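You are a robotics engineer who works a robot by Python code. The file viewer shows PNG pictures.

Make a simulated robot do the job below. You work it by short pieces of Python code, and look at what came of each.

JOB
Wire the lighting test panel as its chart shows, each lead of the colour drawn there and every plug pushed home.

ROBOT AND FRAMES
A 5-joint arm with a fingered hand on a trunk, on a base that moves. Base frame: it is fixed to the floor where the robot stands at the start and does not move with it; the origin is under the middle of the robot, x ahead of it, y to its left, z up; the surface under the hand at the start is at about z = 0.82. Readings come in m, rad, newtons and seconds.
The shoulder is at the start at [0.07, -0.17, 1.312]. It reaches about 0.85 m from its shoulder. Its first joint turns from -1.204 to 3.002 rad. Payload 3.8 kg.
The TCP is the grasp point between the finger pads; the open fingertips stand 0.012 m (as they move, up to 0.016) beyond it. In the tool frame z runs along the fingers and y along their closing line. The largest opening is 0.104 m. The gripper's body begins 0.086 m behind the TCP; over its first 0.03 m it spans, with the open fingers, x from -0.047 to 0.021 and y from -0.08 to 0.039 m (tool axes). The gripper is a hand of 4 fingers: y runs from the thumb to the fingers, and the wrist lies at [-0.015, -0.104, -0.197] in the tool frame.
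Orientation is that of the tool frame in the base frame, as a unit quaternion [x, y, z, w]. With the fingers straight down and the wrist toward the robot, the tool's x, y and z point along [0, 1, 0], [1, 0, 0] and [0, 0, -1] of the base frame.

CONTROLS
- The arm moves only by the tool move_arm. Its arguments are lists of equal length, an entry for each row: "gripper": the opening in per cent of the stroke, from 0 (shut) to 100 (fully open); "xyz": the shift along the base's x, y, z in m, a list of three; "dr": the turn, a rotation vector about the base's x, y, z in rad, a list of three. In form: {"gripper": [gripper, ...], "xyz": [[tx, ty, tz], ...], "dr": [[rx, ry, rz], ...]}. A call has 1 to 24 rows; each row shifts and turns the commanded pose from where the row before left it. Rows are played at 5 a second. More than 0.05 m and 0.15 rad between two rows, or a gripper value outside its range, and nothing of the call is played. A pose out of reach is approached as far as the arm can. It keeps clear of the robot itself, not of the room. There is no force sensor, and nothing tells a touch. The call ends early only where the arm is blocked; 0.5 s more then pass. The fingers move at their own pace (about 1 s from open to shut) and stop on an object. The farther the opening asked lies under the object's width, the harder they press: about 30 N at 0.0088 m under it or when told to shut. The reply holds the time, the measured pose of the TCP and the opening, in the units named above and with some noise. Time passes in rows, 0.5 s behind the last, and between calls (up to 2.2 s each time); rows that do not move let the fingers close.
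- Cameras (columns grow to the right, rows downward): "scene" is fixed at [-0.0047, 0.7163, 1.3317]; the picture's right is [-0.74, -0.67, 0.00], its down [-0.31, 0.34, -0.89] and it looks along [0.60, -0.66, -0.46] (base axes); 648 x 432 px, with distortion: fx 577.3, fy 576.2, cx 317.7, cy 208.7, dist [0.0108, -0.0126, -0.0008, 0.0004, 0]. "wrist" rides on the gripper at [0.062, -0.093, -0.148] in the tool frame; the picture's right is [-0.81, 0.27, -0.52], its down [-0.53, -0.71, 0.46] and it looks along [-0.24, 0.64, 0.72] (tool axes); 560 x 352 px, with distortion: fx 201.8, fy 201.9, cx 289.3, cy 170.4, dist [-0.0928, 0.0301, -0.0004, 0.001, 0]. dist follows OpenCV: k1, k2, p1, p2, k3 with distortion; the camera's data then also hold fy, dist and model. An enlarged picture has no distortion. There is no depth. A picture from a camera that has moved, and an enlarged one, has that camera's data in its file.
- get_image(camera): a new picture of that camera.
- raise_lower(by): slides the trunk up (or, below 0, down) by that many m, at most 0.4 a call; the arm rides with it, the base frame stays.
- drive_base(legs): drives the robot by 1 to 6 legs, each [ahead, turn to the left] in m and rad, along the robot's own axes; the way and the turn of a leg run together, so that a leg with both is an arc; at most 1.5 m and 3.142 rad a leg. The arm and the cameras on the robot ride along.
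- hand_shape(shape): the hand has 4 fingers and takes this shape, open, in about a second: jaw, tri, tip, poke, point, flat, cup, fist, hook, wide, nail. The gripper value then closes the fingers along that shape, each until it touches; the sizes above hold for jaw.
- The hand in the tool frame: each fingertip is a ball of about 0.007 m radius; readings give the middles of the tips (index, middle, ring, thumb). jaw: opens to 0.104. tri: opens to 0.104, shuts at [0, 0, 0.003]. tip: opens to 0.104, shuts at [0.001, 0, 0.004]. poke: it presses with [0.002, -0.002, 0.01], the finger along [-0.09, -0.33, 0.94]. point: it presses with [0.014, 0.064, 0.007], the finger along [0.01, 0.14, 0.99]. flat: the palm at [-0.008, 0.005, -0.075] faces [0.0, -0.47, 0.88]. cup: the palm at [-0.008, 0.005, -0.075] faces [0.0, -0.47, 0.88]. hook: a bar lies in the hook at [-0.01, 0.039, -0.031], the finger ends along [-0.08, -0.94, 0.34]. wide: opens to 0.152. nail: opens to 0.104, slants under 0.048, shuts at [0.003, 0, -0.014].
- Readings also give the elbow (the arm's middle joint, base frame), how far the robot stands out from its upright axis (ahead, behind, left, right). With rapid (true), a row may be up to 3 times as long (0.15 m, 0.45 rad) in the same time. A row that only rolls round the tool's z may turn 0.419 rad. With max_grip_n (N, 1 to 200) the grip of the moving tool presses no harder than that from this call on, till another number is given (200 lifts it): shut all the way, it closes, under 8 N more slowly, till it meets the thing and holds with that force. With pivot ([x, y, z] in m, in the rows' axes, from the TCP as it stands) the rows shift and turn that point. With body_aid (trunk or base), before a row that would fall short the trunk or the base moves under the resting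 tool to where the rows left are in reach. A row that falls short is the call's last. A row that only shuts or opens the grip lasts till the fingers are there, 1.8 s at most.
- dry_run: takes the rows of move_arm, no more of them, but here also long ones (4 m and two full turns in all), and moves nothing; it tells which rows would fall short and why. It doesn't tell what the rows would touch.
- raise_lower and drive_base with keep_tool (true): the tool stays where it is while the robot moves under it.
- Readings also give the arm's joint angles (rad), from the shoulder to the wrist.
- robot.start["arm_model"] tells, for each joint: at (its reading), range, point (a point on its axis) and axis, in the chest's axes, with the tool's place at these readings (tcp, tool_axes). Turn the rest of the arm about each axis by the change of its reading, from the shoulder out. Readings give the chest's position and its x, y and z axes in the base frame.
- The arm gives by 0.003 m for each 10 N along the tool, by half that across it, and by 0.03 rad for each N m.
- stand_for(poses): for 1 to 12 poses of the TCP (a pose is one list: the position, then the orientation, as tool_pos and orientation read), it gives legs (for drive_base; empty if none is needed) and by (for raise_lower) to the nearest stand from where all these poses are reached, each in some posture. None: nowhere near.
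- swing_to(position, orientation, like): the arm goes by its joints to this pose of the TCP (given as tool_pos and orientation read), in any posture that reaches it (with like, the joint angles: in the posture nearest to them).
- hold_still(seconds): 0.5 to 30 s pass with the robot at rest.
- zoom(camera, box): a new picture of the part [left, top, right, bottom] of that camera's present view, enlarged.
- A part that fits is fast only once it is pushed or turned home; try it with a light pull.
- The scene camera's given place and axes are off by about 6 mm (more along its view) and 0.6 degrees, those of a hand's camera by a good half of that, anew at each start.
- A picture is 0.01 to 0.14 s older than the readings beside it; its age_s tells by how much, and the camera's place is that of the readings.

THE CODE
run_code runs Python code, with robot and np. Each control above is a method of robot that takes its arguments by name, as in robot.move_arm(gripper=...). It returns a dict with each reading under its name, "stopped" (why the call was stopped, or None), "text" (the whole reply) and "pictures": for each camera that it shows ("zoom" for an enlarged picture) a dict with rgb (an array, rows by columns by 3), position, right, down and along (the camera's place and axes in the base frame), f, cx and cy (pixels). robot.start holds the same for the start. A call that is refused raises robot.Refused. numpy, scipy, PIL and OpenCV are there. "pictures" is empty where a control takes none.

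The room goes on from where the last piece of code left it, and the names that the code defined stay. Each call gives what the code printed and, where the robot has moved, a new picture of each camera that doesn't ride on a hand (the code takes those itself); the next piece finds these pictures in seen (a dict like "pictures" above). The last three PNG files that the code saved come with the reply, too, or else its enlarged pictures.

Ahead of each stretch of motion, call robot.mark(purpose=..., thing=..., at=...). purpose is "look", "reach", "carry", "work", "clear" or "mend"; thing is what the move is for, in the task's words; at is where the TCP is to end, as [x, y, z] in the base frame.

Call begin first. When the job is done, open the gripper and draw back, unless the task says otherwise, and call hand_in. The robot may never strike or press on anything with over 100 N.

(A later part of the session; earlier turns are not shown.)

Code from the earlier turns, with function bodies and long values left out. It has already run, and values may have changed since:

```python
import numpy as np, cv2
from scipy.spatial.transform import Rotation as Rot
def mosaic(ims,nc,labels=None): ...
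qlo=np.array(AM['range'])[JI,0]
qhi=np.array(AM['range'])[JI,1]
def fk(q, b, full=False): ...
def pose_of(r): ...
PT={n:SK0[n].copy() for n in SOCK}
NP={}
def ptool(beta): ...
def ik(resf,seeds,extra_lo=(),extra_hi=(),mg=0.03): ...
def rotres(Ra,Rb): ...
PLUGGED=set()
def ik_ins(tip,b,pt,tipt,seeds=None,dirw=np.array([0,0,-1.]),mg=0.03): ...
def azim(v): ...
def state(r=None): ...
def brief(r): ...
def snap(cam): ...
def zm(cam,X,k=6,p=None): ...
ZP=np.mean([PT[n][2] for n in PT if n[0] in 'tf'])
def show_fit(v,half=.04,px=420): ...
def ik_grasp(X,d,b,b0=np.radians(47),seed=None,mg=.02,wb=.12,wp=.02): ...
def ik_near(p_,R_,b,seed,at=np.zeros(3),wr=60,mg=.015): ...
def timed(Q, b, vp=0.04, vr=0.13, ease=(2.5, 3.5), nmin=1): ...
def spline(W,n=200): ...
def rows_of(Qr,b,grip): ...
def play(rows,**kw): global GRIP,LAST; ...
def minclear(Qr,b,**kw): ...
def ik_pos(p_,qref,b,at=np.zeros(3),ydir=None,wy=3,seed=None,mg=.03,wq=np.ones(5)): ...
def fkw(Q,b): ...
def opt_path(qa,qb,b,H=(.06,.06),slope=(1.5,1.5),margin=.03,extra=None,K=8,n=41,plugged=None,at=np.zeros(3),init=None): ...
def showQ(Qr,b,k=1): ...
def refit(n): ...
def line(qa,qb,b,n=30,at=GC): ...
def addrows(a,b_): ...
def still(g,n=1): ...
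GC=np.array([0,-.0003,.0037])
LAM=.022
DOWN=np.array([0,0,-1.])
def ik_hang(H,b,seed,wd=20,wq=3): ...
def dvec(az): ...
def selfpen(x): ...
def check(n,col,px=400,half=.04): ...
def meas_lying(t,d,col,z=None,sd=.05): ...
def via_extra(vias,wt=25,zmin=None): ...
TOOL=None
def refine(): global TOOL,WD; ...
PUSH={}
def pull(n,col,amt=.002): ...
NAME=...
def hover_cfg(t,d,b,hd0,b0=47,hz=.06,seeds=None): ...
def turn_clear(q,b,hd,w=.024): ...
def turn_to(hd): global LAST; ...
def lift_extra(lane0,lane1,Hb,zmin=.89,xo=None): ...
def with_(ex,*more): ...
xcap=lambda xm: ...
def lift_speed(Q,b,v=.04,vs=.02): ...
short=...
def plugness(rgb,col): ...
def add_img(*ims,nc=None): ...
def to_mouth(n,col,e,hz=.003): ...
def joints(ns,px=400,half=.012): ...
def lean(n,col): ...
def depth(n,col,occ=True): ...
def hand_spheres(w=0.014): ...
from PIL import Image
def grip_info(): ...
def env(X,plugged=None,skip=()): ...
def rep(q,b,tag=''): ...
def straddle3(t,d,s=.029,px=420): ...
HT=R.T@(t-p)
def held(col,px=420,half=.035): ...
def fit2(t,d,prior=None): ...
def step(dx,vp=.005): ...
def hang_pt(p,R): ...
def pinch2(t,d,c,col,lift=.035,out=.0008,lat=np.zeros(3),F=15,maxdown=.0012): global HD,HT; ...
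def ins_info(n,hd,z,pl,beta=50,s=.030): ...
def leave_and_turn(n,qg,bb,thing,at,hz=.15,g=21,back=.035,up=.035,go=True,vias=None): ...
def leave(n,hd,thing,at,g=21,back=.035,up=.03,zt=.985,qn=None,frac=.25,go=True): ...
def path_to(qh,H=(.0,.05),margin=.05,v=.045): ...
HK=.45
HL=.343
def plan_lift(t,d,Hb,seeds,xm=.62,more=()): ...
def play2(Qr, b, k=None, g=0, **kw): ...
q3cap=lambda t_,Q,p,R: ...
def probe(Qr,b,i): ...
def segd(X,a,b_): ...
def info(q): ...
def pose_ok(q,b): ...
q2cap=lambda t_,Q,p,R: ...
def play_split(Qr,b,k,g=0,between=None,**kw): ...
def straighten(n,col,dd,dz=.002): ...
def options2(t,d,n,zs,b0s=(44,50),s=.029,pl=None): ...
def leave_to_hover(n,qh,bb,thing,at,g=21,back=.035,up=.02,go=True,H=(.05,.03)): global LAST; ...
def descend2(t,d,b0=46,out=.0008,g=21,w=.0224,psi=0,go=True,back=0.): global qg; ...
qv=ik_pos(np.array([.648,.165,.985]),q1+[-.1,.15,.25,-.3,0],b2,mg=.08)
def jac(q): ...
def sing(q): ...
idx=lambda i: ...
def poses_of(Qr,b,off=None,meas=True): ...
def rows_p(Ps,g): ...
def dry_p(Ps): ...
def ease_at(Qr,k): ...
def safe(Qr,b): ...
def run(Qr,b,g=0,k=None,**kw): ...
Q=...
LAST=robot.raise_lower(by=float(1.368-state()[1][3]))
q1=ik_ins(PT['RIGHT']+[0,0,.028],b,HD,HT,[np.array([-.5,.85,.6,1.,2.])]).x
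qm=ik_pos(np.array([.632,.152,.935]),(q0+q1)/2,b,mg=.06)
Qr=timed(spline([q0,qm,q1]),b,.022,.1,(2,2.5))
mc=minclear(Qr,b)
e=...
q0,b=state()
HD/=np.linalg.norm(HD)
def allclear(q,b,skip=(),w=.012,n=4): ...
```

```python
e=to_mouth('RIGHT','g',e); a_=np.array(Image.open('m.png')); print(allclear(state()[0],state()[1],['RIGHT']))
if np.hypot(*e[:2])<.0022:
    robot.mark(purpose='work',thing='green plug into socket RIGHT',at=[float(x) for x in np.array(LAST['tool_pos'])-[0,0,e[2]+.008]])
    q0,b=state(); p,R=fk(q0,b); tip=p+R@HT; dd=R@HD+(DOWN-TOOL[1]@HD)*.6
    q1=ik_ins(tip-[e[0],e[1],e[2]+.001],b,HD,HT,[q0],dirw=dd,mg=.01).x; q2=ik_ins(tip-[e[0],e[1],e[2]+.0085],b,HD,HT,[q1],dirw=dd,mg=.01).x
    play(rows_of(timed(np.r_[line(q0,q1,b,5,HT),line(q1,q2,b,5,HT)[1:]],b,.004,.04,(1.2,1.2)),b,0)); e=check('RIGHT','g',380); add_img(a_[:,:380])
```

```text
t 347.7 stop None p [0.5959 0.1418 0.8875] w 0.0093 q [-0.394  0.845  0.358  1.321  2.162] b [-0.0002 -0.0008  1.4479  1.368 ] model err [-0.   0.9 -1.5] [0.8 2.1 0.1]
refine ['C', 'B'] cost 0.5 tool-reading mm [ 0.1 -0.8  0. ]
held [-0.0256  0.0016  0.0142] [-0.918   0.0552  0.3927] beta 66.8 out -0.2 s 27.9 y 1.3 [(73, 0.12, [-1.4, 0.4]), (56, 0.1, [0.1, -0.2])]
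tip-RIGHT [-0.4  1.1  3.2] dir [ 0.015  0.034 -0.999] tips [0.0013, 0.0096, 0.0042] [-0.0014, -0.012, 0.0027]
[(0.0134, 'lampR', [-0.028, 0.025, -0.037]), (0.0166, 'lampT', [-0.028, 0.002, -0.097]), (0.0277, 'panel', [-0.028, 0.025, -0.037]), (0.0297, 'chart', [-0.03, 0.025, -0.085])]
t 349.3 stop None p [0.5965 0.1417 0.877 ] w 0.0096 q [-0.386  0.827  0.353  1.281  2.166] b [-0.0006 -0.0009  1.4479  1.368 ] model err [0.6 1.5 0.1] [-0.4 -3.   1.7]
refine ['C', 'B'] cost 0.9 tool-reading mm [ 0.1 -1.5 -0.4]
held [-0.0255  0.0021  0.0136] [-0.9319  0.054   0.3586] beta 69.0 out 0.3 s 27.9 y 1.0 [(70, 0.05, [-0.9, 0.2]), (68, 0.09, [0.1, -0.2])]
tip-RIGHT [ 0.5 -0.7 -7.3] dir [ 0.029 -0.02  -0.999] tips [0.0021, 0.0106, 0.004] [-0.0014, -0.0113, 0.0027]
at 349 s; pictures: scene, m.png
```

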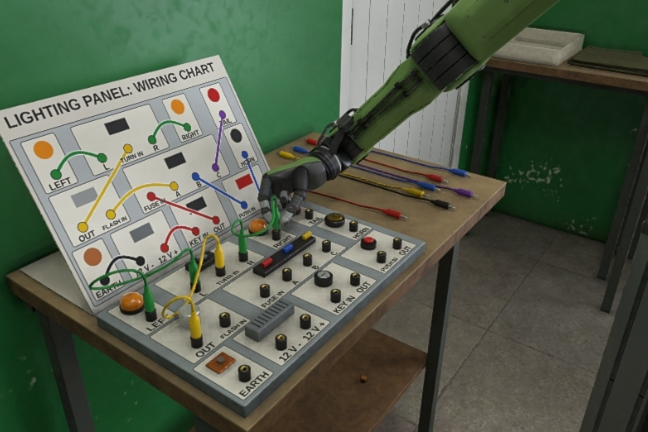

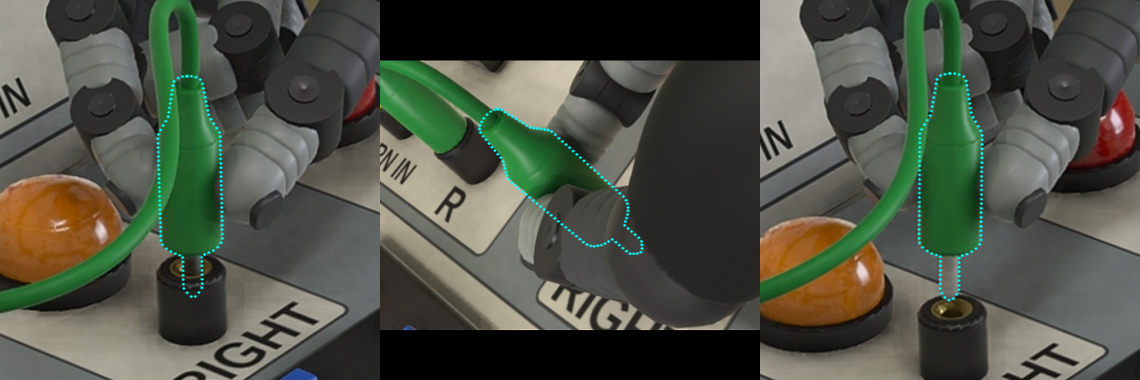

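```python
def repivot(n,be1,dz=.0015):
    global HD,HT
    q0,b=state(); p,R=fk(q0,b); s=(HT-GC)@HD; cpt=HT-HD*s; tip=p+R@HT; dw=R@HD; be0=np.arctan2(-HD[0],HD[2]); Q=[q0]
    for f in np.linspace(0,1,10)[1:]:
        h=ptool(be0+(np.radians(be1)-be0)*f)*np.sqrt(1-HD[1]**2); h[1]=HD[1]; Q.append(ik_ins(tip-[0,0,dz*f],b,h,cpt+h*s,[Q[-1]],dirw=dw,mg=.01).x)
    Qr=timed(spline(Q,60),b,.005,.055,(1.5,1.5)); print(len(Qr),Qr[-1],allclear(Qr[-1],b,[n],n=2))
    if run(Qr,b): HD,HT=h,cpt+h*s; return True
if repivot('RIGHT',52): e=check('RIGHT','g',420)
```

```text
9 [-0.6633  0.9846  0.7584  0.9667  2.041 ] [(0.0111, 'lampR', [-0.028, 0.025, -0.037]), (0.0243, 'fuses', [0.0, -0.013, 0.003])]
in reach with offset [0, 0, 0] 9
t 351.5 stop None p [0.5951 0.1419 0.8755] w 0.0084 q [-0.663  0.983  0.756  0.974  2.042] b [-0.0009  0.0003  1.448   1.3675] model err [ 0.4  0.2 -0.8] [-0.6  2.3 -3.8]
refine ['B', 'A', 'FUSE', 'KIN'] cost 0.8 tool-reading mm [ 0.  -1.5  0.3]
held [-0.02    0.0043  0.0193] [-0.8059  0.1247  0.5788] beta 54.3 out 1.1 s 26.5 y 1.0 [(83, 0.11, [-0.2, 0.5]), (73, 0.18, [0.1, -0.3])]
tip-RIGHT [-0.5 -0.1 -7.4] dir [ 0.099  0.005 -0.995] tips [0.0027, 0.0113, 0.0036] [-0.0014, -0.0113, 0.0027]
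at 352 s; pictures: scene, m.png
```

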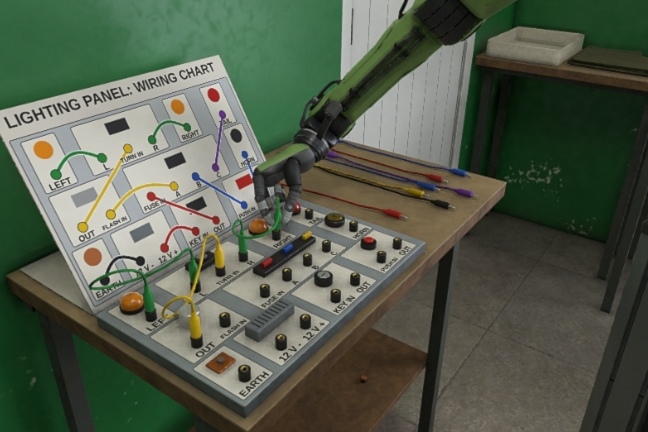

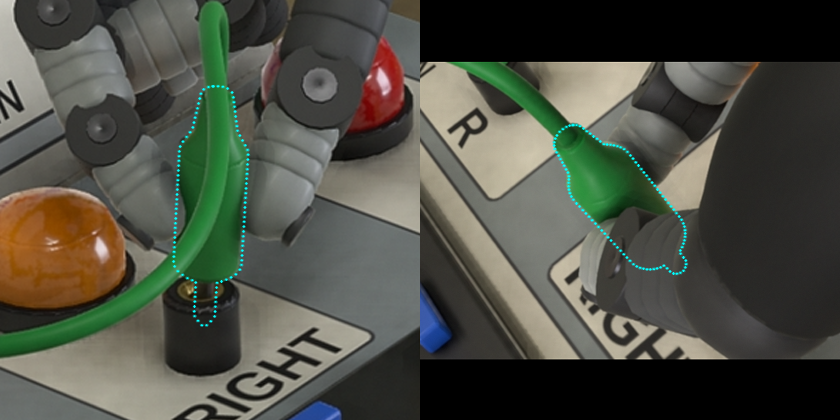

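```python
def push_from(n,col,e,dd,extra=.0095,F=20):
    robot.mark(purpose='work',thing='plug home into socket '+NAME[n],at=[float(x) for x in np.array(LAST['tool_pos'])-[0,0,e[2]+.0134]])
    z0=np.mean([LAST['tool_pos'][2],TOOL[0][2]]); dz=e[2]+.0134+extra; q0,b=state(); p,R,pts=fk(q0,b,True); tip=p+R@HT; u=pts[1]-p; u[2]=0; u/=np.linalg.norm(u); lat=np.r_[dd[:2]*.021,0]
    q1=ik_ins(tip+lat-[0,0,.002],b,HD,HT,[q0],dirw=R@HD,mg=.01).x; q2=ik_ins(tip+lat-[0,0,dz]+u*.001,b,HD,HT,[q1],dirw=R@HD,mg=.01).x
    play(rows_of(timed(np.r_[line(q0,q1,b,5,HT),line(q1,q2,b,10,HT)[1:]],b,.004,.04,(1.2,1.2)),b,0),max_grip_n=F)
    v,dp=depth(n,col); moved=z0-LAST['tool_pos'][2]; PUSH[n]=dz-moved; print('hand moved',round(moved*1000,1),'of',round(dz*1000,1)); grip_info(); Image.fromarray(show_fit(v,.04,380)).save('m.png'); return dp
dp=push_from('RIGHT','g',e,TOOL[1]@HD); dd=lean('RIGHT','g'); j1=joints(['RIGHT'],380)
if dp>.013: dp=pull('RIGHT','g'); grip_info()
add_img(j1,joints(['RIGHT'],380))
```

```text
t 353.5 stop None p [0.5973 0.1403 0.8661] w 0.0092 q [-0.62   0.944  0.714  0.958  2.047] b [-0.0034 -0.0019  1.4476  1.3678] model err [1.2 1.3 1. ] [ 1.8 -3.   1.4]
RIGHT depth mm 13.41 lean [ 0.016 -0.018] [(87, 0.12, [0.0, -0.0])]
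hand moved 9.6 of 15.5
t 353.5 w 0.0092 [2.4 9.3 2.7] [  2.2 -10.8   2.8] gap 20.1 dOUT 0.1
refine ['A', 'KOUT', 'KIN'] cost 0.6 tool-reading mm [ 0.9 -0.2  0.6]
RIGHT depth 13.63 dir [ 0.0076 -0.0091 -0.9999] [(85, 0.11, [-0.0, -0.0]), (75, 0.09, [0.0, 0.2])]
t 354.6 stop None p [0.5978 0.1401 0.8686] w 0.0089 q [-0.642  0.962  0.735  0.963  2.042] b [ 0.0006 -0.0002  1.4481  1.3664] model err [-0.5 -0.3  0.1] [ 2.5 -0.6  0.2]
RIGHT depth mm 13.23 lean [ 0.032 -0.01 ] [(91, 0.11, [-0.0, -0.0])]
t 354.6 w 0.0089 [ 3.1 10.8  3.9] [  1.  -11.4   3.3] gap 22.3 dOUT 1.9
at 355 s; pictures: scene, m.png
```

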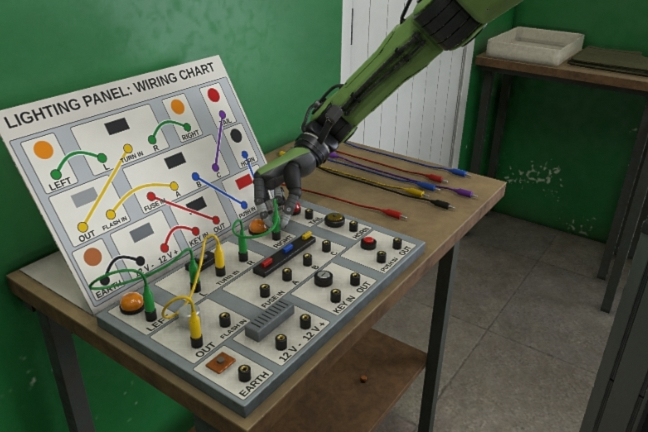

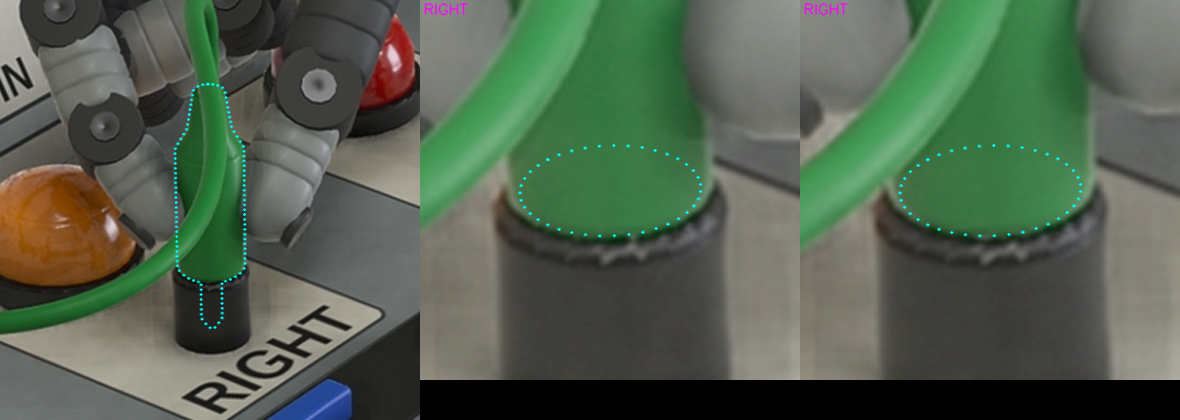

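```python
PLUGGED.add('RIGHT'); GS=.030; vv=refit('k'); t,d=NP['k']; q0,b=state()
for z in (1.465,1.44,1.41):
    bb=b.copy(); bb[3]=z; print(z); qg,qh,bb=hover_cfg(t,d,bb,.9,43,.06,seeds=[np.r_[.4,.55,.6,-1.8,1.55,h_,.8,0] for h_ in (.6,1.)])
    hd_=ptool(np.radians(49)); o=ik_ins(PT['VM']-[0,0,.0134],bb,hd_,GC+hd_*.03,[np.array([0,.1,1.3,-.3,1.3])]); print('  VM',o.cost,o.x.round(2),selfpen(o.x),allclear(o.x,bb,['VM'],n=2))
Image.fromarray(show_fit(vv,.07,500)).save('m.png')
```

```text
k [ 0.4467 -0.178   0.8261] 187.0 [(68, 0.05, [-0.0, 0.0])]
1.465
grasp 1.3 [ 0.456  0.503  0.136 -1.474  1.604  0.84 ] [49.5 -0.2] (0.0694, 'panel', [0.066, -0.103, -0.16])
hover [ 0.508  0.554  0.16  -1.724  1.429] [-0.7 12.4 -1.6]
  VM 5.360014904795983e-23 [-0.08 -0.09  1.27 -0.17  0.99] 0.0 [(0.0103, 'batt', [-0.028, 0.025, -0.037]), (0.0166, 'VP', [-0.027, 0.016, -0.039])]
1.44
grasp 0.0 [ 0.478  0.529  0.131 -1.572  1.528  0.853] [44.1 -0. ] (0.0578, 'panel', [0.066, -0.103, -0.16])
hover [ 0.508  0.579  0.184 -1.826  1.361] [-0.5 12.  -1.9]
  VM 1.6939348861532344e-26 [-0.12 -0.08  1.4  -0.27  0.99] 0.0 [(0.0103, 'batt', [-0.028, 0.025, -0.037]), (0.0167, 'VP', [-0.027, 0.016, -0.039])]
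1.41
grasp 0.0 [ 0.331  0.501  0.61  -1.896  1.509  0.762] [43.  0.] (0.0556, 'panel', [0.066, -0.103, -0.16])
hover [ 0.574  0.567  0.238 -1.957  1.283] [ 4.4 14.9 -6.5]
  VM 2.4639747796343354e-23 [-0.12 -0.18  1.5  -0.36  0.87] 0.05353275607143573 [(0.0106, 'batt', [-0.028, 0.025, -0.037]), (0.0161, 'VP', [-0.027, 0.016, -0.039])]
at 355 s; pictures: m.png
```

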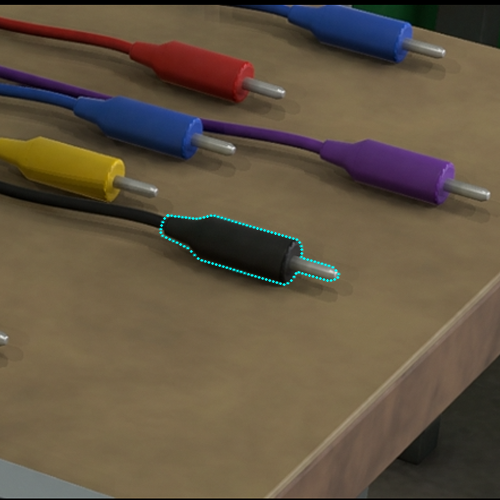

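```python
bb=b.copy(); bb[3]=1.425; qg,qh,bb=hover_cfg(t,d,bb,.9,44,.055,seeds=[np.r_[.4,.55,.5,-1.8,1.55,.8,.8,0]])
def leave2(n,bb,thing,at,qn,g=21,back=.03,zt=.985,frac=.25,rmax=.58,go=True):
    global LAST
    q0,b=state(); p0,R0_=fk(q0,b); qr=ik_pos(p0-R0_[:,2]*back+[0,0,.012],q0,b); pr=fk(qr,b)[0]; dz=bb[3]-b[3]
    rad=np.linalg.norm(pr[:2]); ps=np.r_[pr[:2]*min(1,rmax/rad),zt-max(dz,0)]; ps[2]=max(ps[2],pr[2]+.03); qs=ik_pos(ps,qr+(qn-qr)*frac,b,mg=.08)
    Qr=timed(spline([q0,qr,qs]),b,[.018,.035,.04],.14,(2,2.5)); mc=minclear(Qr[3:],b,w=.024); b1=b.copy(); b1[3]=max(b[3],bb[3]); tc=turn_clear(qs,b1,bb[2]); showQ(Qr,b,3); print(len(Qr),mc,tc,selfpen(Qr).max())
    ok=mc[2][0]>.008 and tc[0]>.02 and safe(Qr,b) is not None
    if ok and go:
        robot.mark(purpose='clear',thing='plug in socket '+NAME[n],at=[float(x) for x in ps]); play(still(g))
        if not run(Qr,b,g): return False
        robot.mark(purpose='reach',thing=thing,at=[float(x) for x in at])
        if dz>.008: LAST=robot.raise_lower(by=float(bb[3]-state()[1][3]))
        if abs(bb[2]-b[2])>.012: turn_to(bb[2])
        if dz<-.008: LAST=robot.raise_lower(by=float(bb[3]-state()[1][3])); brief(LAST)
    return ok
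def to_hover(t,d,b0=44,g=21,hz=.055):
    global qg
    q0,b=state(); o=ik_grasp(t-d*GS+[0,0,.002],d,b,np.radians(b0),seed=qg,mg=.04); qg=o.x[:5]; pg,Rg=fk(qg,b); qh=ik_pos(pg+[0,0,hz],qg,b,ydir=Rg[:,1],wy=4,mg=.05); print('grasp',o.x.round(3))
    Q=opt_path(q0,qh,b,H=(0,.05),slope=(1,1.2),margin=.05,extra=with_(short,lambda t,Q,p,R:selfpen(Q)*60)); Qr=timed(Q,b,.045,.145,(2,3)); mc=minclear(Qr,b,w=.024); showQ(Qr,b,4); print(len(Qr),mc)
    return mc[2][0]>.012 and len(Qr)<32 and run(Qr,b,g)
if leave2('RIGHT',bb,'near plug of the black lead',t-d*GS,qh):
    im0=zm('scene',np.array([.60,.19,.87]),4)['rgb']; j=joints(['R','RIGHT'],218)
    if to_hover(t,d): refine(); t,d=meas_lying(t,d,'k',z=ZP)
    add_img(im0)
```

```text
grasp 0.0 [ 0.359  0.499  0.498 -1.804  1.528  0.78 ] [44.  0.] (0.0575, 'panel', [0.066, -0.103, -0.16])
hover [ 0.472  0.549  0.379 -1.957  1.349] [ 1.3 12.1 -3.1]
[[ 0.598  0.14   0.868 -0.642  0.962  0.735  0.963  2.042]
 [ 0.613  0.122  0.906 -0.731  1.071  0.716  1.078  2.052]
 [ 0.569  0.115  0.929 -0.856  1.146  0.834  1.197  1.991]]
7 (1, 4, (0.0161, 'RIGHT', [0.001, 0.018, 0.004])) (0.0855, 'RIGHT', [0.001, 0.018, 0.004]) 0.0
in reach with offset [0, 0, 0] 7
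t 356.8 stop None p [0.5982 0.1407 0.8703] w 0.0214 q [-0.644  0.963  0.738  0.965  2.042] b [ 0.0005 -0.0005  1.4479  1.3666] model err [1.  0.5 1.1] [ 1.3 -0.1 -0.7]
in reach with offset [0, 0, 0] 7
t 358.4 stop None p [0.567  0.1137 0.928 ] w 0.0214 q [-0.86   1.143  0.84   1.192  1.984] b [ 0.0006 -0.0005  1.4479  1.3666] model err [0.4 0.7 0.3] [-2.6  1.9  1.8]
t 362.1 stop None p [ 0.5125 -0.2684  0.9872] w 0.0214 q [-0.859  1.147  0.833  1.203  1.99 ] b [ 0.0014 -0.      0.7679  1.4236] model err [-1.5  0.1 -0.2] [ 0.  -0.7 -2.9]
grasp [ 0.339  0.494  0.554 -1.829  1.535  0.777 -0.   ]
[[ 0.521 -0.268  0.984 -0.859  1.156  0.847  1.161  1.975]
 [ 0.619 -0.257  0.936 -0.797  1.213  1.072  0.47   1.74 ]
 [ 0.668 -0.254  0.899 -0.56   1.042  1.268 -0.328  1.495]
 [ 0.676 -0.251  0.893 -0.165  0.837  1.227 -1.073  1.28 ]
 [ 0.647 -0.234  0.917  0.259  0.737  0.906 -1.593  1.142]
 [ 0.567 -0.205  0.941  0.561  0.687  0.452 -1.91   1.14 ]
 [ 0.479 -0.174  0.886  0.487  0.545  0.366 -1.957  1.341]]
26 (25, 26, (0.055, 'table', [0.001, 0.018, 0.004]))
in reach with offset [0, 0, 0] 28
t 366.0 stop None p [ 0.6756 -0.2512  0.8929] w 0.0214 q [-0.159  0.836  1.22  -1.07   1.274] b [ 0.0011 -0.0004  0.7686  1.4236] model err [-1.3  0.  -0.3] [ 0.5 -0.6 -1.4]
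t 369.5 stop None p [ 0.48   -0.1763  0.8851] w 0.0214 q [ 0.497  0.55   0.344 -1.941  1.339] b [ 0.001  -0.0003  0.7686  1.4236] model err [-0.2  0.3 -0.1] [1.8 1.9 1.4]
refine [] cost 0.5 tool-reading mm [-1.1 -0.6 -0.8]
lying [ 0.447  -0.1781  0.8261] az -173.9 el 0.6 moved [ 0.3 -0.1 -0. ] [(69, 0.06, [-0.0, 0.0]), (20, 0.1, [0.1, -0.1])]
at 370 s; pictures: scene, m.png
```

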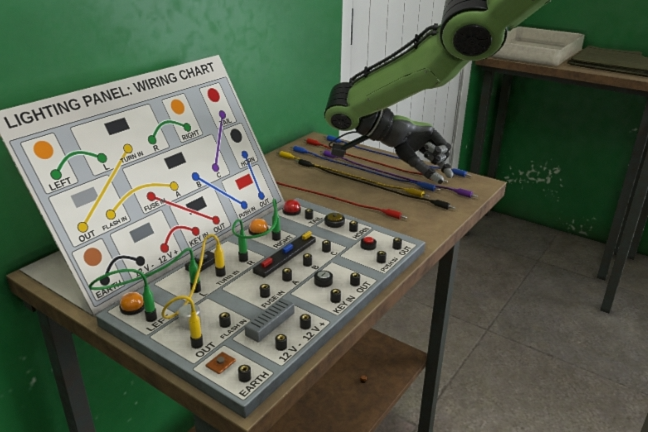

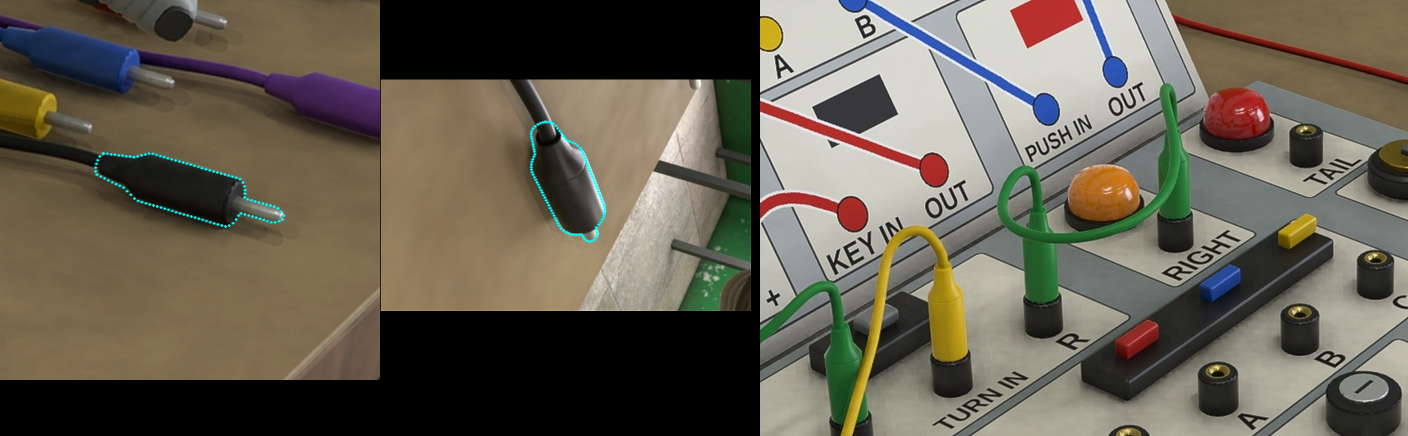

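```python
_plugness=plugness
def plugness(rgb,col):
    if col!='k': return _plugness(rgb,col)
    hsv=cv2.cvtColor(cv2.GaussianBlur(rgb,(0,0),.8).astype(np.float32)/255,cv2.COLOR_RGB2HSV); S,V=hsv[...,1],hsv[...,2]; sg=lambda x:1/(1+np.exp(-np.clip(x,-30,30)))
    v0,s0=(.36,.36) if rgb.shape[1]==560 else (.24,.36)
    return sg((v0-V)/.025)*sg((s0+np.clip(.12-V,0,1)*4-S)/.04)
t,d=meas_lying(t,d,'k',z=ZP); c=descend2(t,d,44,out=.0015)
```

```text
lying [ 0.447  -0.1767  0.8267] az -178.1 el 2.3 moved [-0.   1.5  0.6] [(118, 0.13, [0.0, -0.0]), (31, 1.18, [-0.1, 0.0])]
grasp 0.07 [ 0.481  0.505  0.273 -1.717  1.556] [46.5 -0. ]
every row is in reach [(0.0912, 'chart'), (0.0905, 'chart'), (0.0902, 'chart'), (0.0901, 'chart')]
t 371.0 stop None p [ 0.4809 -0.174   0.8303] w 0.0214 q [ 0.485  0.506  0.271 -1.717  1.553] b [ 0.0004 -0.0003  0.7686  1.4227] model err [0.  0.7 0.4] [ 1.1  1.1 -0.5]
refine [] cost 0.1 tool-reading mm [-0.4  0.3 -0.1]
plug - GC: along 0.8 y 2.2 out 2.2 dir in tool [-0.725 -0.001  0.689] w 0.0214 [[0.0, 0.0177, 0.0043], [-0.0001, -0.0185, 0.0028]]
at 371 s; pictures: scene, m.png
```

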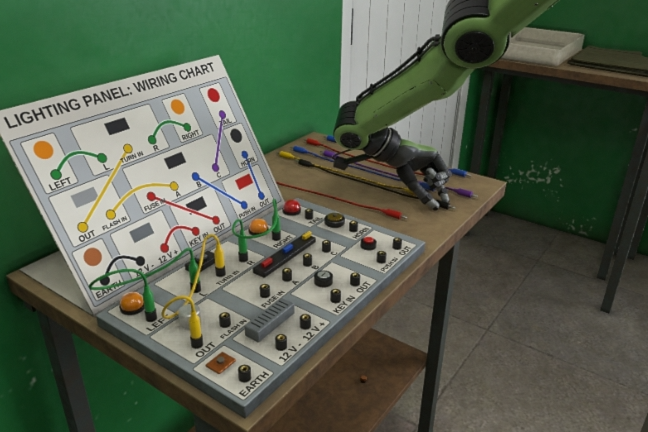

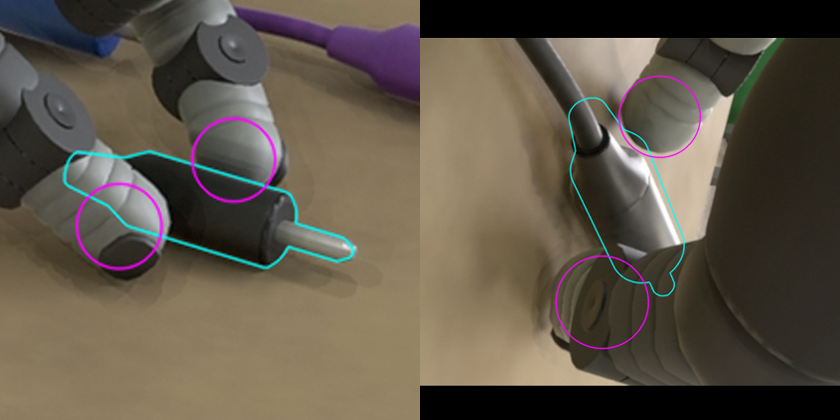

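```python
t=np.array([.447,-.1781,.8261]); d=dvec(186.3); c=straddle3(t,d,GS); a_=np.array(Image.open('m.png'))
def pinch2(t,d,c,col,lift=.035,out=.0008,lat=np.zeros(3),F=20,maxdown=.0012,wait=5):
    global HT,HD
    q0,b=state(); p0,R0_=fk(q0,b); ct=R0_.T@c; hd=R0_.T@d; ov=np.cross([0,1.,0],hd); ov/=np.linalg.norm(ov)
    dx=R0_@(np.array([0,ct[1]*.7,0])+ov*np.clip(ct@ov-out,-.002,maxdown)); q1=ik_near(p0+dx,R0_,b,q0)
    play(addrows(rows_of(np.array([q0,q1]),b,GRIP),still(0,wait)),max_grip_n=F); grip_info()
    p,R=pose_of(LAST); hd[1]=0; HD=hd/np.linalg.norm(hd); HT=R.T@(t-d*GS-p)+HD*GS; ft=np.array(LAST['fingertips']); m=(ft[0]+ft[3])/2; HT[1]+=(m-(HT-HD*GS))[1]
    q0,b=state(); p0,_=fk(q0,b); q1=ik_pos(p0+[0,0,lift]+lat,q0,b,mg=.04)
    play(rows_of(timed(line(q0,q1,b),b,.014,.08,(2,1.5)),b,0)); grip_info(); return held(col,380)
robot.mark(purpose='carry',thing='black lead to socket 12 V -',at=[float(x) for x in PT['VM']+[0,0,.06]])
V=pinch2(t,d,c,'k',lat=np.array([.006,0,0]),wait=2); add_img(a_[:,420:])
```

```text
refine [] cost 0.1 tool-reading mm [-0.4  0.3 -0.1]
plug - GC: along 1.1 y 1.3 out 1.5 dir in tool [-0.694  0.077  0.716] w 0.0214 [[0.0, 0.0177, 0.0043], [-0.0001, -0.0185, 0.0028]]
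t 372.1 stop None p [ 0.4803 -0.1763  0.832 ] w 0.0041 q [ 0.482  0.508  0.276 -1.721  1.553] b [-0.     -0.0004  0.7684  1.4227] model err [-0.4 -0.   1.4] [2.1 0.9 0.9]
t 372.1 w 0.0041 [ 0.2 12.1  4. ] [ -0.7 -13.4   3.1] gap 25.5 dOUT 1.3
t 373.9 stop None p [ 0.4867 -0.1744  0.8649] w 0.0074 q [ 0.534  0.539  0.253 -1.833  1.538] b [ 0.0006 -0.0004  0.7686  1.4227] model err [-0.1  1.   1.3] [-0.   2.3 -1.7]
t 373.9 w 0.0074 [ 1.3 10.4  3.7] [ -0.5 -11.7   3.2] gap 22.2 dOUT 1.6
refine [] cost 0.4 tool-reading mm [-0.2 -1.2 -0.7]
held [-0.02    0.0002  0.0274] [-0.6896  0.0165  0.724 ] beta 43.6 out 1.7 s 31.4 y 0.3 [(38, 0.24, [-0.3, 0.2]), (46, 0.27, [0.1, 0.0])]
   out_GC 1.9
at 374 s; pictures: scene, m.png
```

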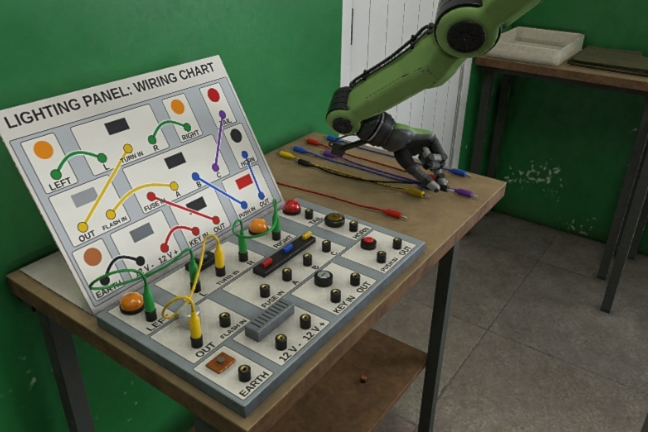

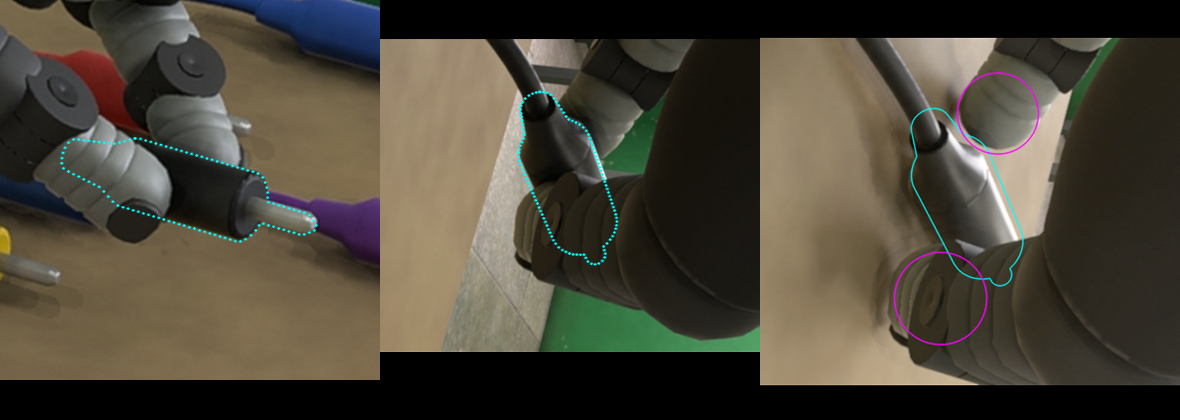

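```python
def plan_lift(t,d,Hb,hd,seeds,xm=.60,more=(),zmin=.89):
    q0,b=state(); best=None; b2=b.copy(); b2[2]=hd
    for sd in seeds:
        o=ik_hang(Hb,b2,np.array(sd),wd=10,wq=.7); c=o.cost+selfpen(o.x)*1e3
        if best is None or c<best[0]: best=(c,o.x)
    qT=best[1]; rep(qT,b2,'end %.1f'%best[0]); He=hang_pt(*fk(qT,b)); ln=np.array([d[1],-d[0]]); ln/=np.linalg.norm(ln)
    def lane2(t_,Q,p,R):
        H=hang_pt(p,R); return np.r_[((H[:,:2]-t[:2])@ln)/(1+np.exp(np.clip((H[:,2]-.85)/.008,-30,30)))*70,np.maximum(0,Q[:,2]-2.36)*40,np.maximum(0,-1.05-Q[:,0])*40,np.maximum(0,p[:,2]-1.225)*60,np.maximum(0,.875-H[:,2])*(t_>.55)*60]
    ex=with_(lift_extra(t,t-d*.38,He,zmin=zmin),xcap(xm),lane2,*more)
    lane=t-d*(xm-t[0]); qm=ik_hang(np.r_[lane[:2],.86],b,(q0+qT)/2,wd=1,wq=3).x
    Q=opt_path(q0,qT,b,H=(0,0),slope=(0,0),margin=.05,K=11,extra=ex,init=np.r_[np.linspace(q0,qm,20),np.linspace(qm,qT,20)[1:]])
    pp,Rr,_=fkw(Q,b); H=hang_pt(pp,Rr); print(np.c_[pp,H,Q,Rr@HD].round(2)[::20],He)
    v_=lift_speed(Q,b,.04,.02)*np.interp(np.linspace(0,1,len(Q)),[0,.5,.85,1],[1,.9,.7,.45]); Qr=timed(Q,b,v_,.14,(2,4)); mc=minclear(Qr,b); pp,Rr,_=fkw(Qr,b); k=int(np.argmax(hang_pt(pp,Rr)[:,2]>.868)); print(len(Qr),k,mc)
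    return Qr,b,k
HD[1]=0; HD/=np.linalg.norm(HD); Hb=np.array([.476,.085,.882])
Qr,b,k=plan_lift(t,d,Hb,1.15,[[-.95,1.8,1.4,1.2,1.85]]); Ps=safe(ease_at(Qr,k)[0],b)
Image.fromarray(seen['scene']['rgb'][:20,:20]).save('m.png')
```

```text
end 0.2 [0.492 0.129 1.15 ] [-1.    1.99  1.31  1.44  1.63] d [-0.06  0.01 -1.  ] y [-0.51  0.86  0.04] (0.1735, 'chart')
[[ 0.49 -0.18  0.86  0.54 -0.18  0.53  0.53  0.54  0.25 -1.83  1.54 -1.    0.03  0.05]
 [ 0.54 -0.19  0.88  0.59 -0.16  0.56  0.21  0.6   0.97 -1.89  1.29 -0.91 -0.4  -0.1 ]
 [ 0.58 -0.21  0.9   0.6  -0.16  0.58 -0.17  0.74  1.48 -1.6   1.17 -0.51 -0.81 -0.3 ]
 [ 0.61 -0.21  0.92  0.6  -0.16  0.61 -0.53  0.98  1.67 -1.04  1.18  0.06 -0.92 -0.4 ]
 [ 0.64 -0.2   0.94  0.6  -0.16  0.63 -0.8   1.3   1.55 -0.34  1.29  0.47 -0.71 -0.52]
 [ 0.65 -0.18  0.99  0.6  -0.16  0.69 -0.93  1.55  1.29  0.37  1.43  0.55 -0.42 -0.72]
 [ 0.66 -0.17  1.07  0.6  -0.16  0.78 -0.93  1.7   1.04  0.95  1.56  0.44 -0.2  -0.87]
 [ 0.65 -0.15  1.15  0.59 -0.16  0.87 -0.91  1.8   0.9   1.33  1.65  0.32 -0.07 -0.95]
 [ 0.63 -0.13  1.19  0.58 -0.15  0.91 -0.89  1.87  0.88  1.52  1.7   0.22 -0.01 -0.98]
 [ 0.6  -0.12  1.19  0.56 -0.14  0.92 -0.91  1.91  0.94  1.57  1.7   0.13  0.01 -0.99]
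 [ 0.57 -0.1   1.18  0.53 -0.12  0.91 -0.94  1.94  1.05  1.56  1.69  0.05  0.03 -1.  ]
 [ 0.54 -0.08  1.17  0.5  -0.11  0.9  -0.97  1.96  1.18  1.51  1.66 -0.01  0.03 -1.  ]] [ 0.4736 -0.0981  0.882 ]
38 28 (0, 38, (0.0336, 'table', [0.0, -0.014, 0.003]))
in reach with offset [0, 0, 0] 40
at 374 s; pictures: scene, m.png
```

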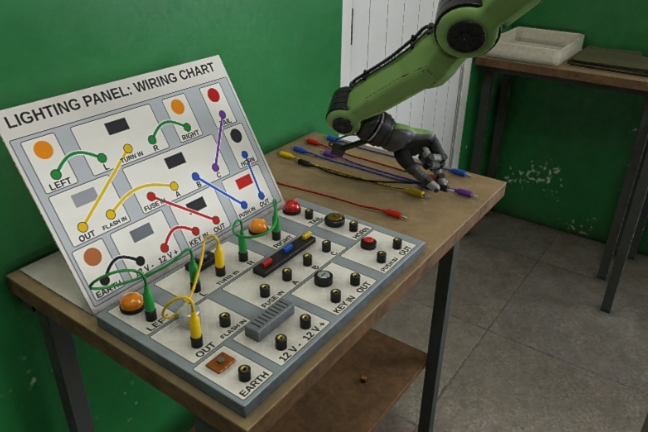

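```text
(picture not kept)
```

```python
def plan_lift(t,d,Hb,hd,seeds,xm=.60,more=(),zmin=.89):
    q0,b=state(); best=None; b2=b.copy(); b2[2]=hd
    for sd in seeds:
        o=ik_hang(Hb,b2,np.array(sd),wd=10,wq=.7); c=o.cost+selfpen(o.x)*1e3
        if best is None or c<best[0]: best=(c,o.x)
    qT=best[1]; rep(qT,b2,'end %.1f'%best[0]); He=hang_pt(*fk(qT,b)); ln=np.array([d[1],-d[0]]); ln/=np.linalg.norm(ln); lane=t-d*(xm-t[0])
    def f(x):
        p,R=fk(x,b); return np.r_[(hang_pt(p,R)-np.r_[lane[:2],.865])*1000,(x-[-.47,1.36,2.08,-1.9,1.4])*[3,3,3,8,6],np.maximum(0,x[2]-2.33)*100]
    qm=ik(f,[np.array([-.47,1.34,2.06,-1.9,1.33])],mg=.05).x; rep(qm,b,'top')
    def lim(t_,Q,p,R): return np.r_[np.maximum(0,Q[:,2]-2.36)*40,np.maximum(0,-1.05-Q[:,0])*40,np.maximum(0,p[:,2]-1.23)*60,selfpen(Q)*60]
    def lane2(t_,Q,p,R): return np.r_[((hang_pt(p,R)[:,:2]-t[:2])@ln)*40,np.maximum(0,p[0,2]+(fk(qm,b)[0][2]-p[0,2])*t_-.02-p[:,2])*30]
    Qa=opt_path(q0,qm,b,H=(0,0),slope=(0,0),margin=.05,K=7,extra=with_(lane2,lim,xcap(xm+.01)))
    def keep(t_,Q,p,R):
        H=hang_pt(p,R); return np.r_[np.maximum(0,np.minimum(.882,.865+t_*.15)-H[:,2])*120,np.diff(H,axis=0).ravel()*60]
    Qb=opt_path(qm,qT,b,H=(0,0),slope=(0,0),margin=.05,K=9,extra=with_(keep,lim,xcap(xm+.03),*more))
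    Qa=timed(Qa,b,lift_speed(Qa,b,.04,.022),.14,(2,2.5)); Qb=timed(Qb,b,[.035,.032,.025,.018],.145,(2,3.5))
    for Q in (Qa,Qb): pp,Rr,_=fkw(Q,b); print(np.c_[pp,hang_pt(pp,Rr),Q,Rr@HD].round(2)[::3],len(Q),minclear(Q,b))
    return Qa,Qb,b
Qa,Qb,b=plan_lift(t,d,Hb,1.15,[[-.95,1.8,1.4,1.2,1.85]]); Ps=safe(Qa,b); Ps=safe(np.r_[Qa[::3],Qb],b)
Image.fromarray(seen['scene']['rgb'][:20,:20]).save('m.png')
```

```text
end 0.2 [0.492 0.129 1.15 ] [-1.    1.99  1.31  1.44  1.63] d [-0.06  0.01 -1.  ] y [-0.51  0.86  0.04] (0.1735, 'chart')
top [ 0.618 -0.185  1.217] [-0.78  1.73  2.28 -1.96  0.76] d [ 0.4  -0.66  0.63] y [ 0.89  0.45 -0.1 ] (0.2801, 'chart')
[[ 0.49 -0.18  0.86  0.54 -0.18  0.53  0.53  0.54  0.25 -1.83  1.54 -1.    0.03  0.05]
 [ 0.53 -0.18  0.89  0.57 -0.16  0.56  0.4   0.58  0.64 -1.93  1.31 -0.98 -0.21  0.03]
 [ 0.57 -0.19  0.94  0.61 -0.16  0.61  0.18  0.68  1.16 -1.97  1.06 -0.81 -0.58 -0.05]
 [ 0.58 -0.2   1.    0.61 -0.16  0.68 -0.06  0.82  1.63 -1.97  0.91 -0.52 -0.85 -0.07]
 [ 0.6  -0.21  1.08  0.61 -0.16  0.75 -0.28  1.05  1.97 -1.92  0.84 -0.16 -0.99  0.03]
 [ 0.61 -0.2   1.15  0.6  -0.16  0.81 -0.51  1.34  2.18 -1.89  0.81  0.17 -0.95  0.27]
 [ 0.62 -0.19  1.2   0.6  -0.16  0.85 -0.73  1.65  2.27 -1.93  0.77  0.37 -0.74  0.56]] 21 (0, 21, (0.0336, 'table', [0.0, -0.014, 0.003]))
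[[ 0.62 -0.18  1.22  0.6  -0.16  0.86 -0.78  1.73  2.28 -1.96  0.76  0.4  -0.66  0.63]
 [ 0.64 -0.12  1.23  0.61 -0.1   0.88 -0.69  1.78  2.33 -1.76  0.68  0.59 -0.58  0.56]
 [ 0.66 -0.02  1.23  0.63 -0.01  0.88 -0.58  1.84  2.31 -1.33  0.62  0.83 -0.36  0.43]
 [ 0.68  0.06  1.22  0.63  0.06  0.88 -0.5   1.86  2.16 -0.75  0.66  0.97 -0.09  0.23]
 [ 0.67  0.09  1.21  0.63  0.09  0.88 -0.49  1.89  1.94 -0.16  0.79  0.99  0.16 -0.01]
 [ 0.65  0.08  1.2   0.6   0.06  0.88 -0.54  1.91  1.71  0.42  0.99  0.87  0.34 -0.34]
 [ 0.6   0.04  1.18  0.55  0.01  0.88 -0.65  1.94  1.52  0.88  1.21  0.63  0.38 -0.68]
 [ 0.56 -0.    1.17  0.52 -0.04  0.88 -0.79  1.97  1.41  1.17  1.41  0.34  0.27 -0.9 ]
 [ 0.52 -0.05  1.15  0.49 -0.08  0.88 -0.94  1.98  1.33  1.37  1.57  0.06  0.11 -0.99]
 [ 0.5  -0.06  1.15  0.47 -0.1   0.88 -1.    1.99  1.31  1.44  1.63 -0.05  0.03 -1.  ]] 28 (12, 28, (0.1882, 'chart', [0.0, -0.014, 0.003]))
in reach with offset [0, 0, 0] 21
REFUSED would fall short: row 16, 17, 18, 19, 20, 21, 22, 23, 24 (row 16: the arm can't take that pose from this posture; short by 0.021 m and 0.14 rad; another posture of the arm reaches the last pose; with
at 374 s; pictures: scene, m.png
```

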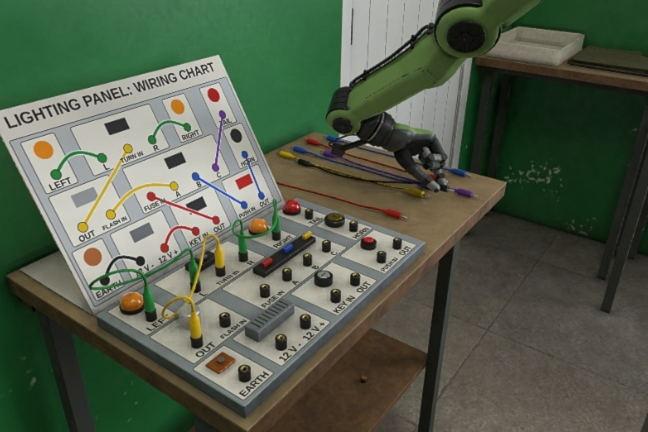

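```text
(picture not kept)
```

```python
s=snap('scene'); w=snap('wrist')
Image.fromarray(mosaic([s['rgb'],w['rgb']],2)).save('m.png')
```

```text
at 374 s; pictures: m.png
```

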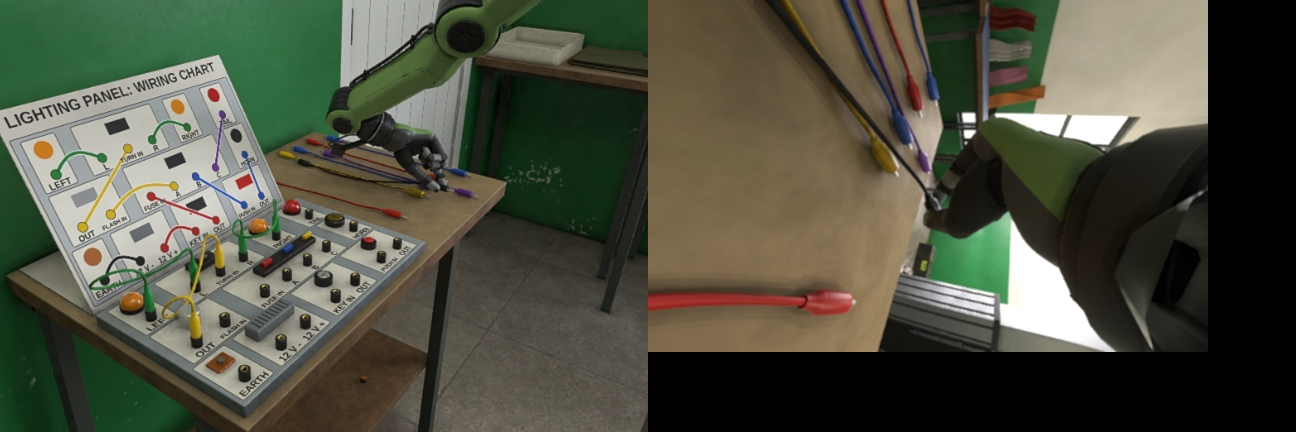

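```python
print(qlo,qhi,GC,HD,HT,GS,LAM,HL,HK)
print(state())
```

```text
[-1.1519 -0.4014  0.0349 -2.0071 -3.002 ] [2.9671 2.5656 2.5133 2.0071 3.002 ] [ 0.     -0.0003  0.0037] [-0.6897  0.      0.7241] [-0.02    0.0002  0.0274] 0.03 0.022 0.343 0.45
(array([ 0.534,  0.539,  0.253, -1.833,  1.538]), array([ 0.0006, -0.0004,  0.7686,  1.4227]))
at 374 s; pictures: none, as the robot has not moved
```

```python
def plan_lift2(t,d,Hb,seeds,z=1.465,xm=.60,more=(),hd=None,ztop=.865):
    q0,b=state(); b=b.copy(); b[3]=z; best=None; b2=b.copy()
    if hd is not None: b2[2]=hd
    for sd in seeds:
        o=ik_hang(Hb,b2,np.array(sd),wd=10,wq=.7); c=o.cost+selfpen(o.x)*1e3
        if best is None or c<best[0]: best=(c,o.x)
    qT=best[1]; rep(qT,b2,'end %.1f'%best[0]); ln=np.array([d[1],-d[0]]); ln/=np.linalg.norm(ln); lane=t-d*(xm-t[0])
    def f(x):
        p,R=fk(x,b); e=hang_pt(p,R)-np.r_[lane[:2],ztop]
        return np.r_[e[:2]@ln*300,e[:2]@d[:2]*100,e[2]*1000,(x-[-.47,1.34,2.06,-1.95,1.33])*[5,5,5,15,15],np.maximum(0,x[2]-2.3)*100,np.maximum(0,x[1]-1.5)*100]
    qm=ik(f,[np.array([-.47,1.34,2.06,-1.9,1.33])],mg=.05).x; rep(qm,b,'top'); print('hang at top',hang_pt(*fk(qm,b)))
    def lim(t_,Q,p,R): return np.r_[np.maximum(0,Q[:,2]-2.36)*40,np.maximum(0,Q[:,1]-1.55)*40,np.maximum(0,-1.05-Q[:,0])*40,np.maximum(0,p[:,2]-1.25)*60,selfpen(Q)*60]
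    def lane2(t_,Q,p,R): return np.r_[((hang_pt(p,R)[:,:2]-t[:2])@ln)*40,np.maximum(0,p[0,2]+(fk(qm,b)[0][2]-p[0,2])*t_-.02-p[:,2])*30]
    Qa=opt_path(q0,qm,b,H=(0,0),slope=(0,0),margin=.05,K=7,extra=with_(lane2,lim,xcap(xm+.01)))
    def keep(t_,Q,p,R):
        H=hang_pt(p,R); return np.r_[np.maximum(0,np.minimum(.882,ztop+t_*.15)-H[:,2])*120,np.diff(H,axis=0).ravel()*60]
    Qb=opt_path(qm,qT,b,H=(0,0),slope=(0,0),margin=.05,K=9,extra=with_(keep,lim,xcap(xm+.03),*more))
    Qa=timed(Qa,b,lift_speed(Qa,b,.04,.022),.14,(2,2.5)); Qb=timed(Qb,b,[.035,.032,.025,.018],.145,(2,3.5))
    for Q in (Qa,Qb): pp,Rr,_=fkw(Q,b); print(np.c_[pp,hang_pt(pp,Rr),Q,Rr@HD].round(2)[::3],len(Q),minclear(Q,b))
    return Qa,Qb,b
np.set_printoptions(linewidth=170,suppress=True)
print(t,d)
Qa,Qb,bl=plan_lift2(t,d,np.array([.476,.085,.885]),[[-.69,1.51,2.1,-.06,2.22],[-.8,1.48,1.65,.65,2.1]],xm=.58)
```

```text
[ 0.447  -0.1781  0.8261] [-0.994  -0.1097  0.    ]
end 0.1 [0.522 0.075 1.152] [-0.7   1.66  1.86  0.3   2.2 ] d [ 0.  0. -1.] y [0.72 0.69 0.  ] (0.2477, 'chart')
top [ 0.598 -0.205  1.201] [-0.69  1.5   2.24 -1.96  1.27] d [ 0.08 -0.98  0.17] y [0.94 0.13 0.31] (0.313, 'chart')
hang at top [ 0.6023 -0.1595  0.8647]
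[[ 0.49 -0.18  0.91  0.54 -0.18  0.57  0.53  0.54  0.25 -1.83  1.54 -1.    0.03  0.05]
 [ 0.52 -0.18  0.92  0.57 -0.17  0.59  0.38  0.57  0.63 -1.93  1.34 -0.98 -0.2   0.04]
 [ 0.55 -0.19  0.96  0.59 -0.16  0.63  0.14  0.65  1.17 -1.97  1.11 -0.83 -0.55 -0.05]
 [ 0.56 -0.21  1.03  0.59 -0.16  0.7  -0.13  0.8   1.67 -1.97  1.03 -0.56 -0.82 -0.11]
 [ 0.57 -0.21  1.11  0.58 -0.16  0.78 -0.41  1.07  2.06 -1.94  1.11 -0.22 -0.97 -0.07]
 [ 0.59 -0.21  1.18  0.59 -0.16  0.84 -0.63  1.39  2.23 -1.95  1.22  0.03 -0.99  0.11]] 18 (0, 18, (0.0759, 'table', [0.0, -0.014, 0.003]))
[[ 0.6  -0.2   1.2   0.6  -0.16  0.86 -0.69  1.5   2.24 -1.96  1.27  0.08 -0.98  0.17]
 [ 0.61 -0.14  1.21  0.6  -0.09  0.88 -0.62  1.54  2.34 -1.83  1.36  0.25 -0.97 -0.02]
 [ 0.62 -0.05  1.2   0.59  0.    0.88 -0.57  1.55  2.35 -1.47  1.52  0.46 -0.81 -0.36]
 [ 0.61  0.03  1.18  0.58  0.08  0.88 -0.54  1.54  2.25 -1.    1.71  0.54 -0.52 -0.66]
 [ 0.59  0.08  1.17  0.55  0.11  0.88 -0.53  1.46  2.1  -0.5   1.89  0.42 -0.19 -0.89]
 [ 0.55  0.09  1.15  0.51  0.1   0.88 -0.57  1.41  1.94  0.01  2.08  0.14  0.1  -0.98]
 [ 0.52  0.08  1.15  0.48  0.09  0.88 -0.7   1.64  1.86  0.28  2.2   0.    0.01 -1.  ]] 20 (10, 20, (0.226, 'chart', [0.001, 0.014, 0.004]))
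at 374 s; pictures: none, as the robot has not moved
```

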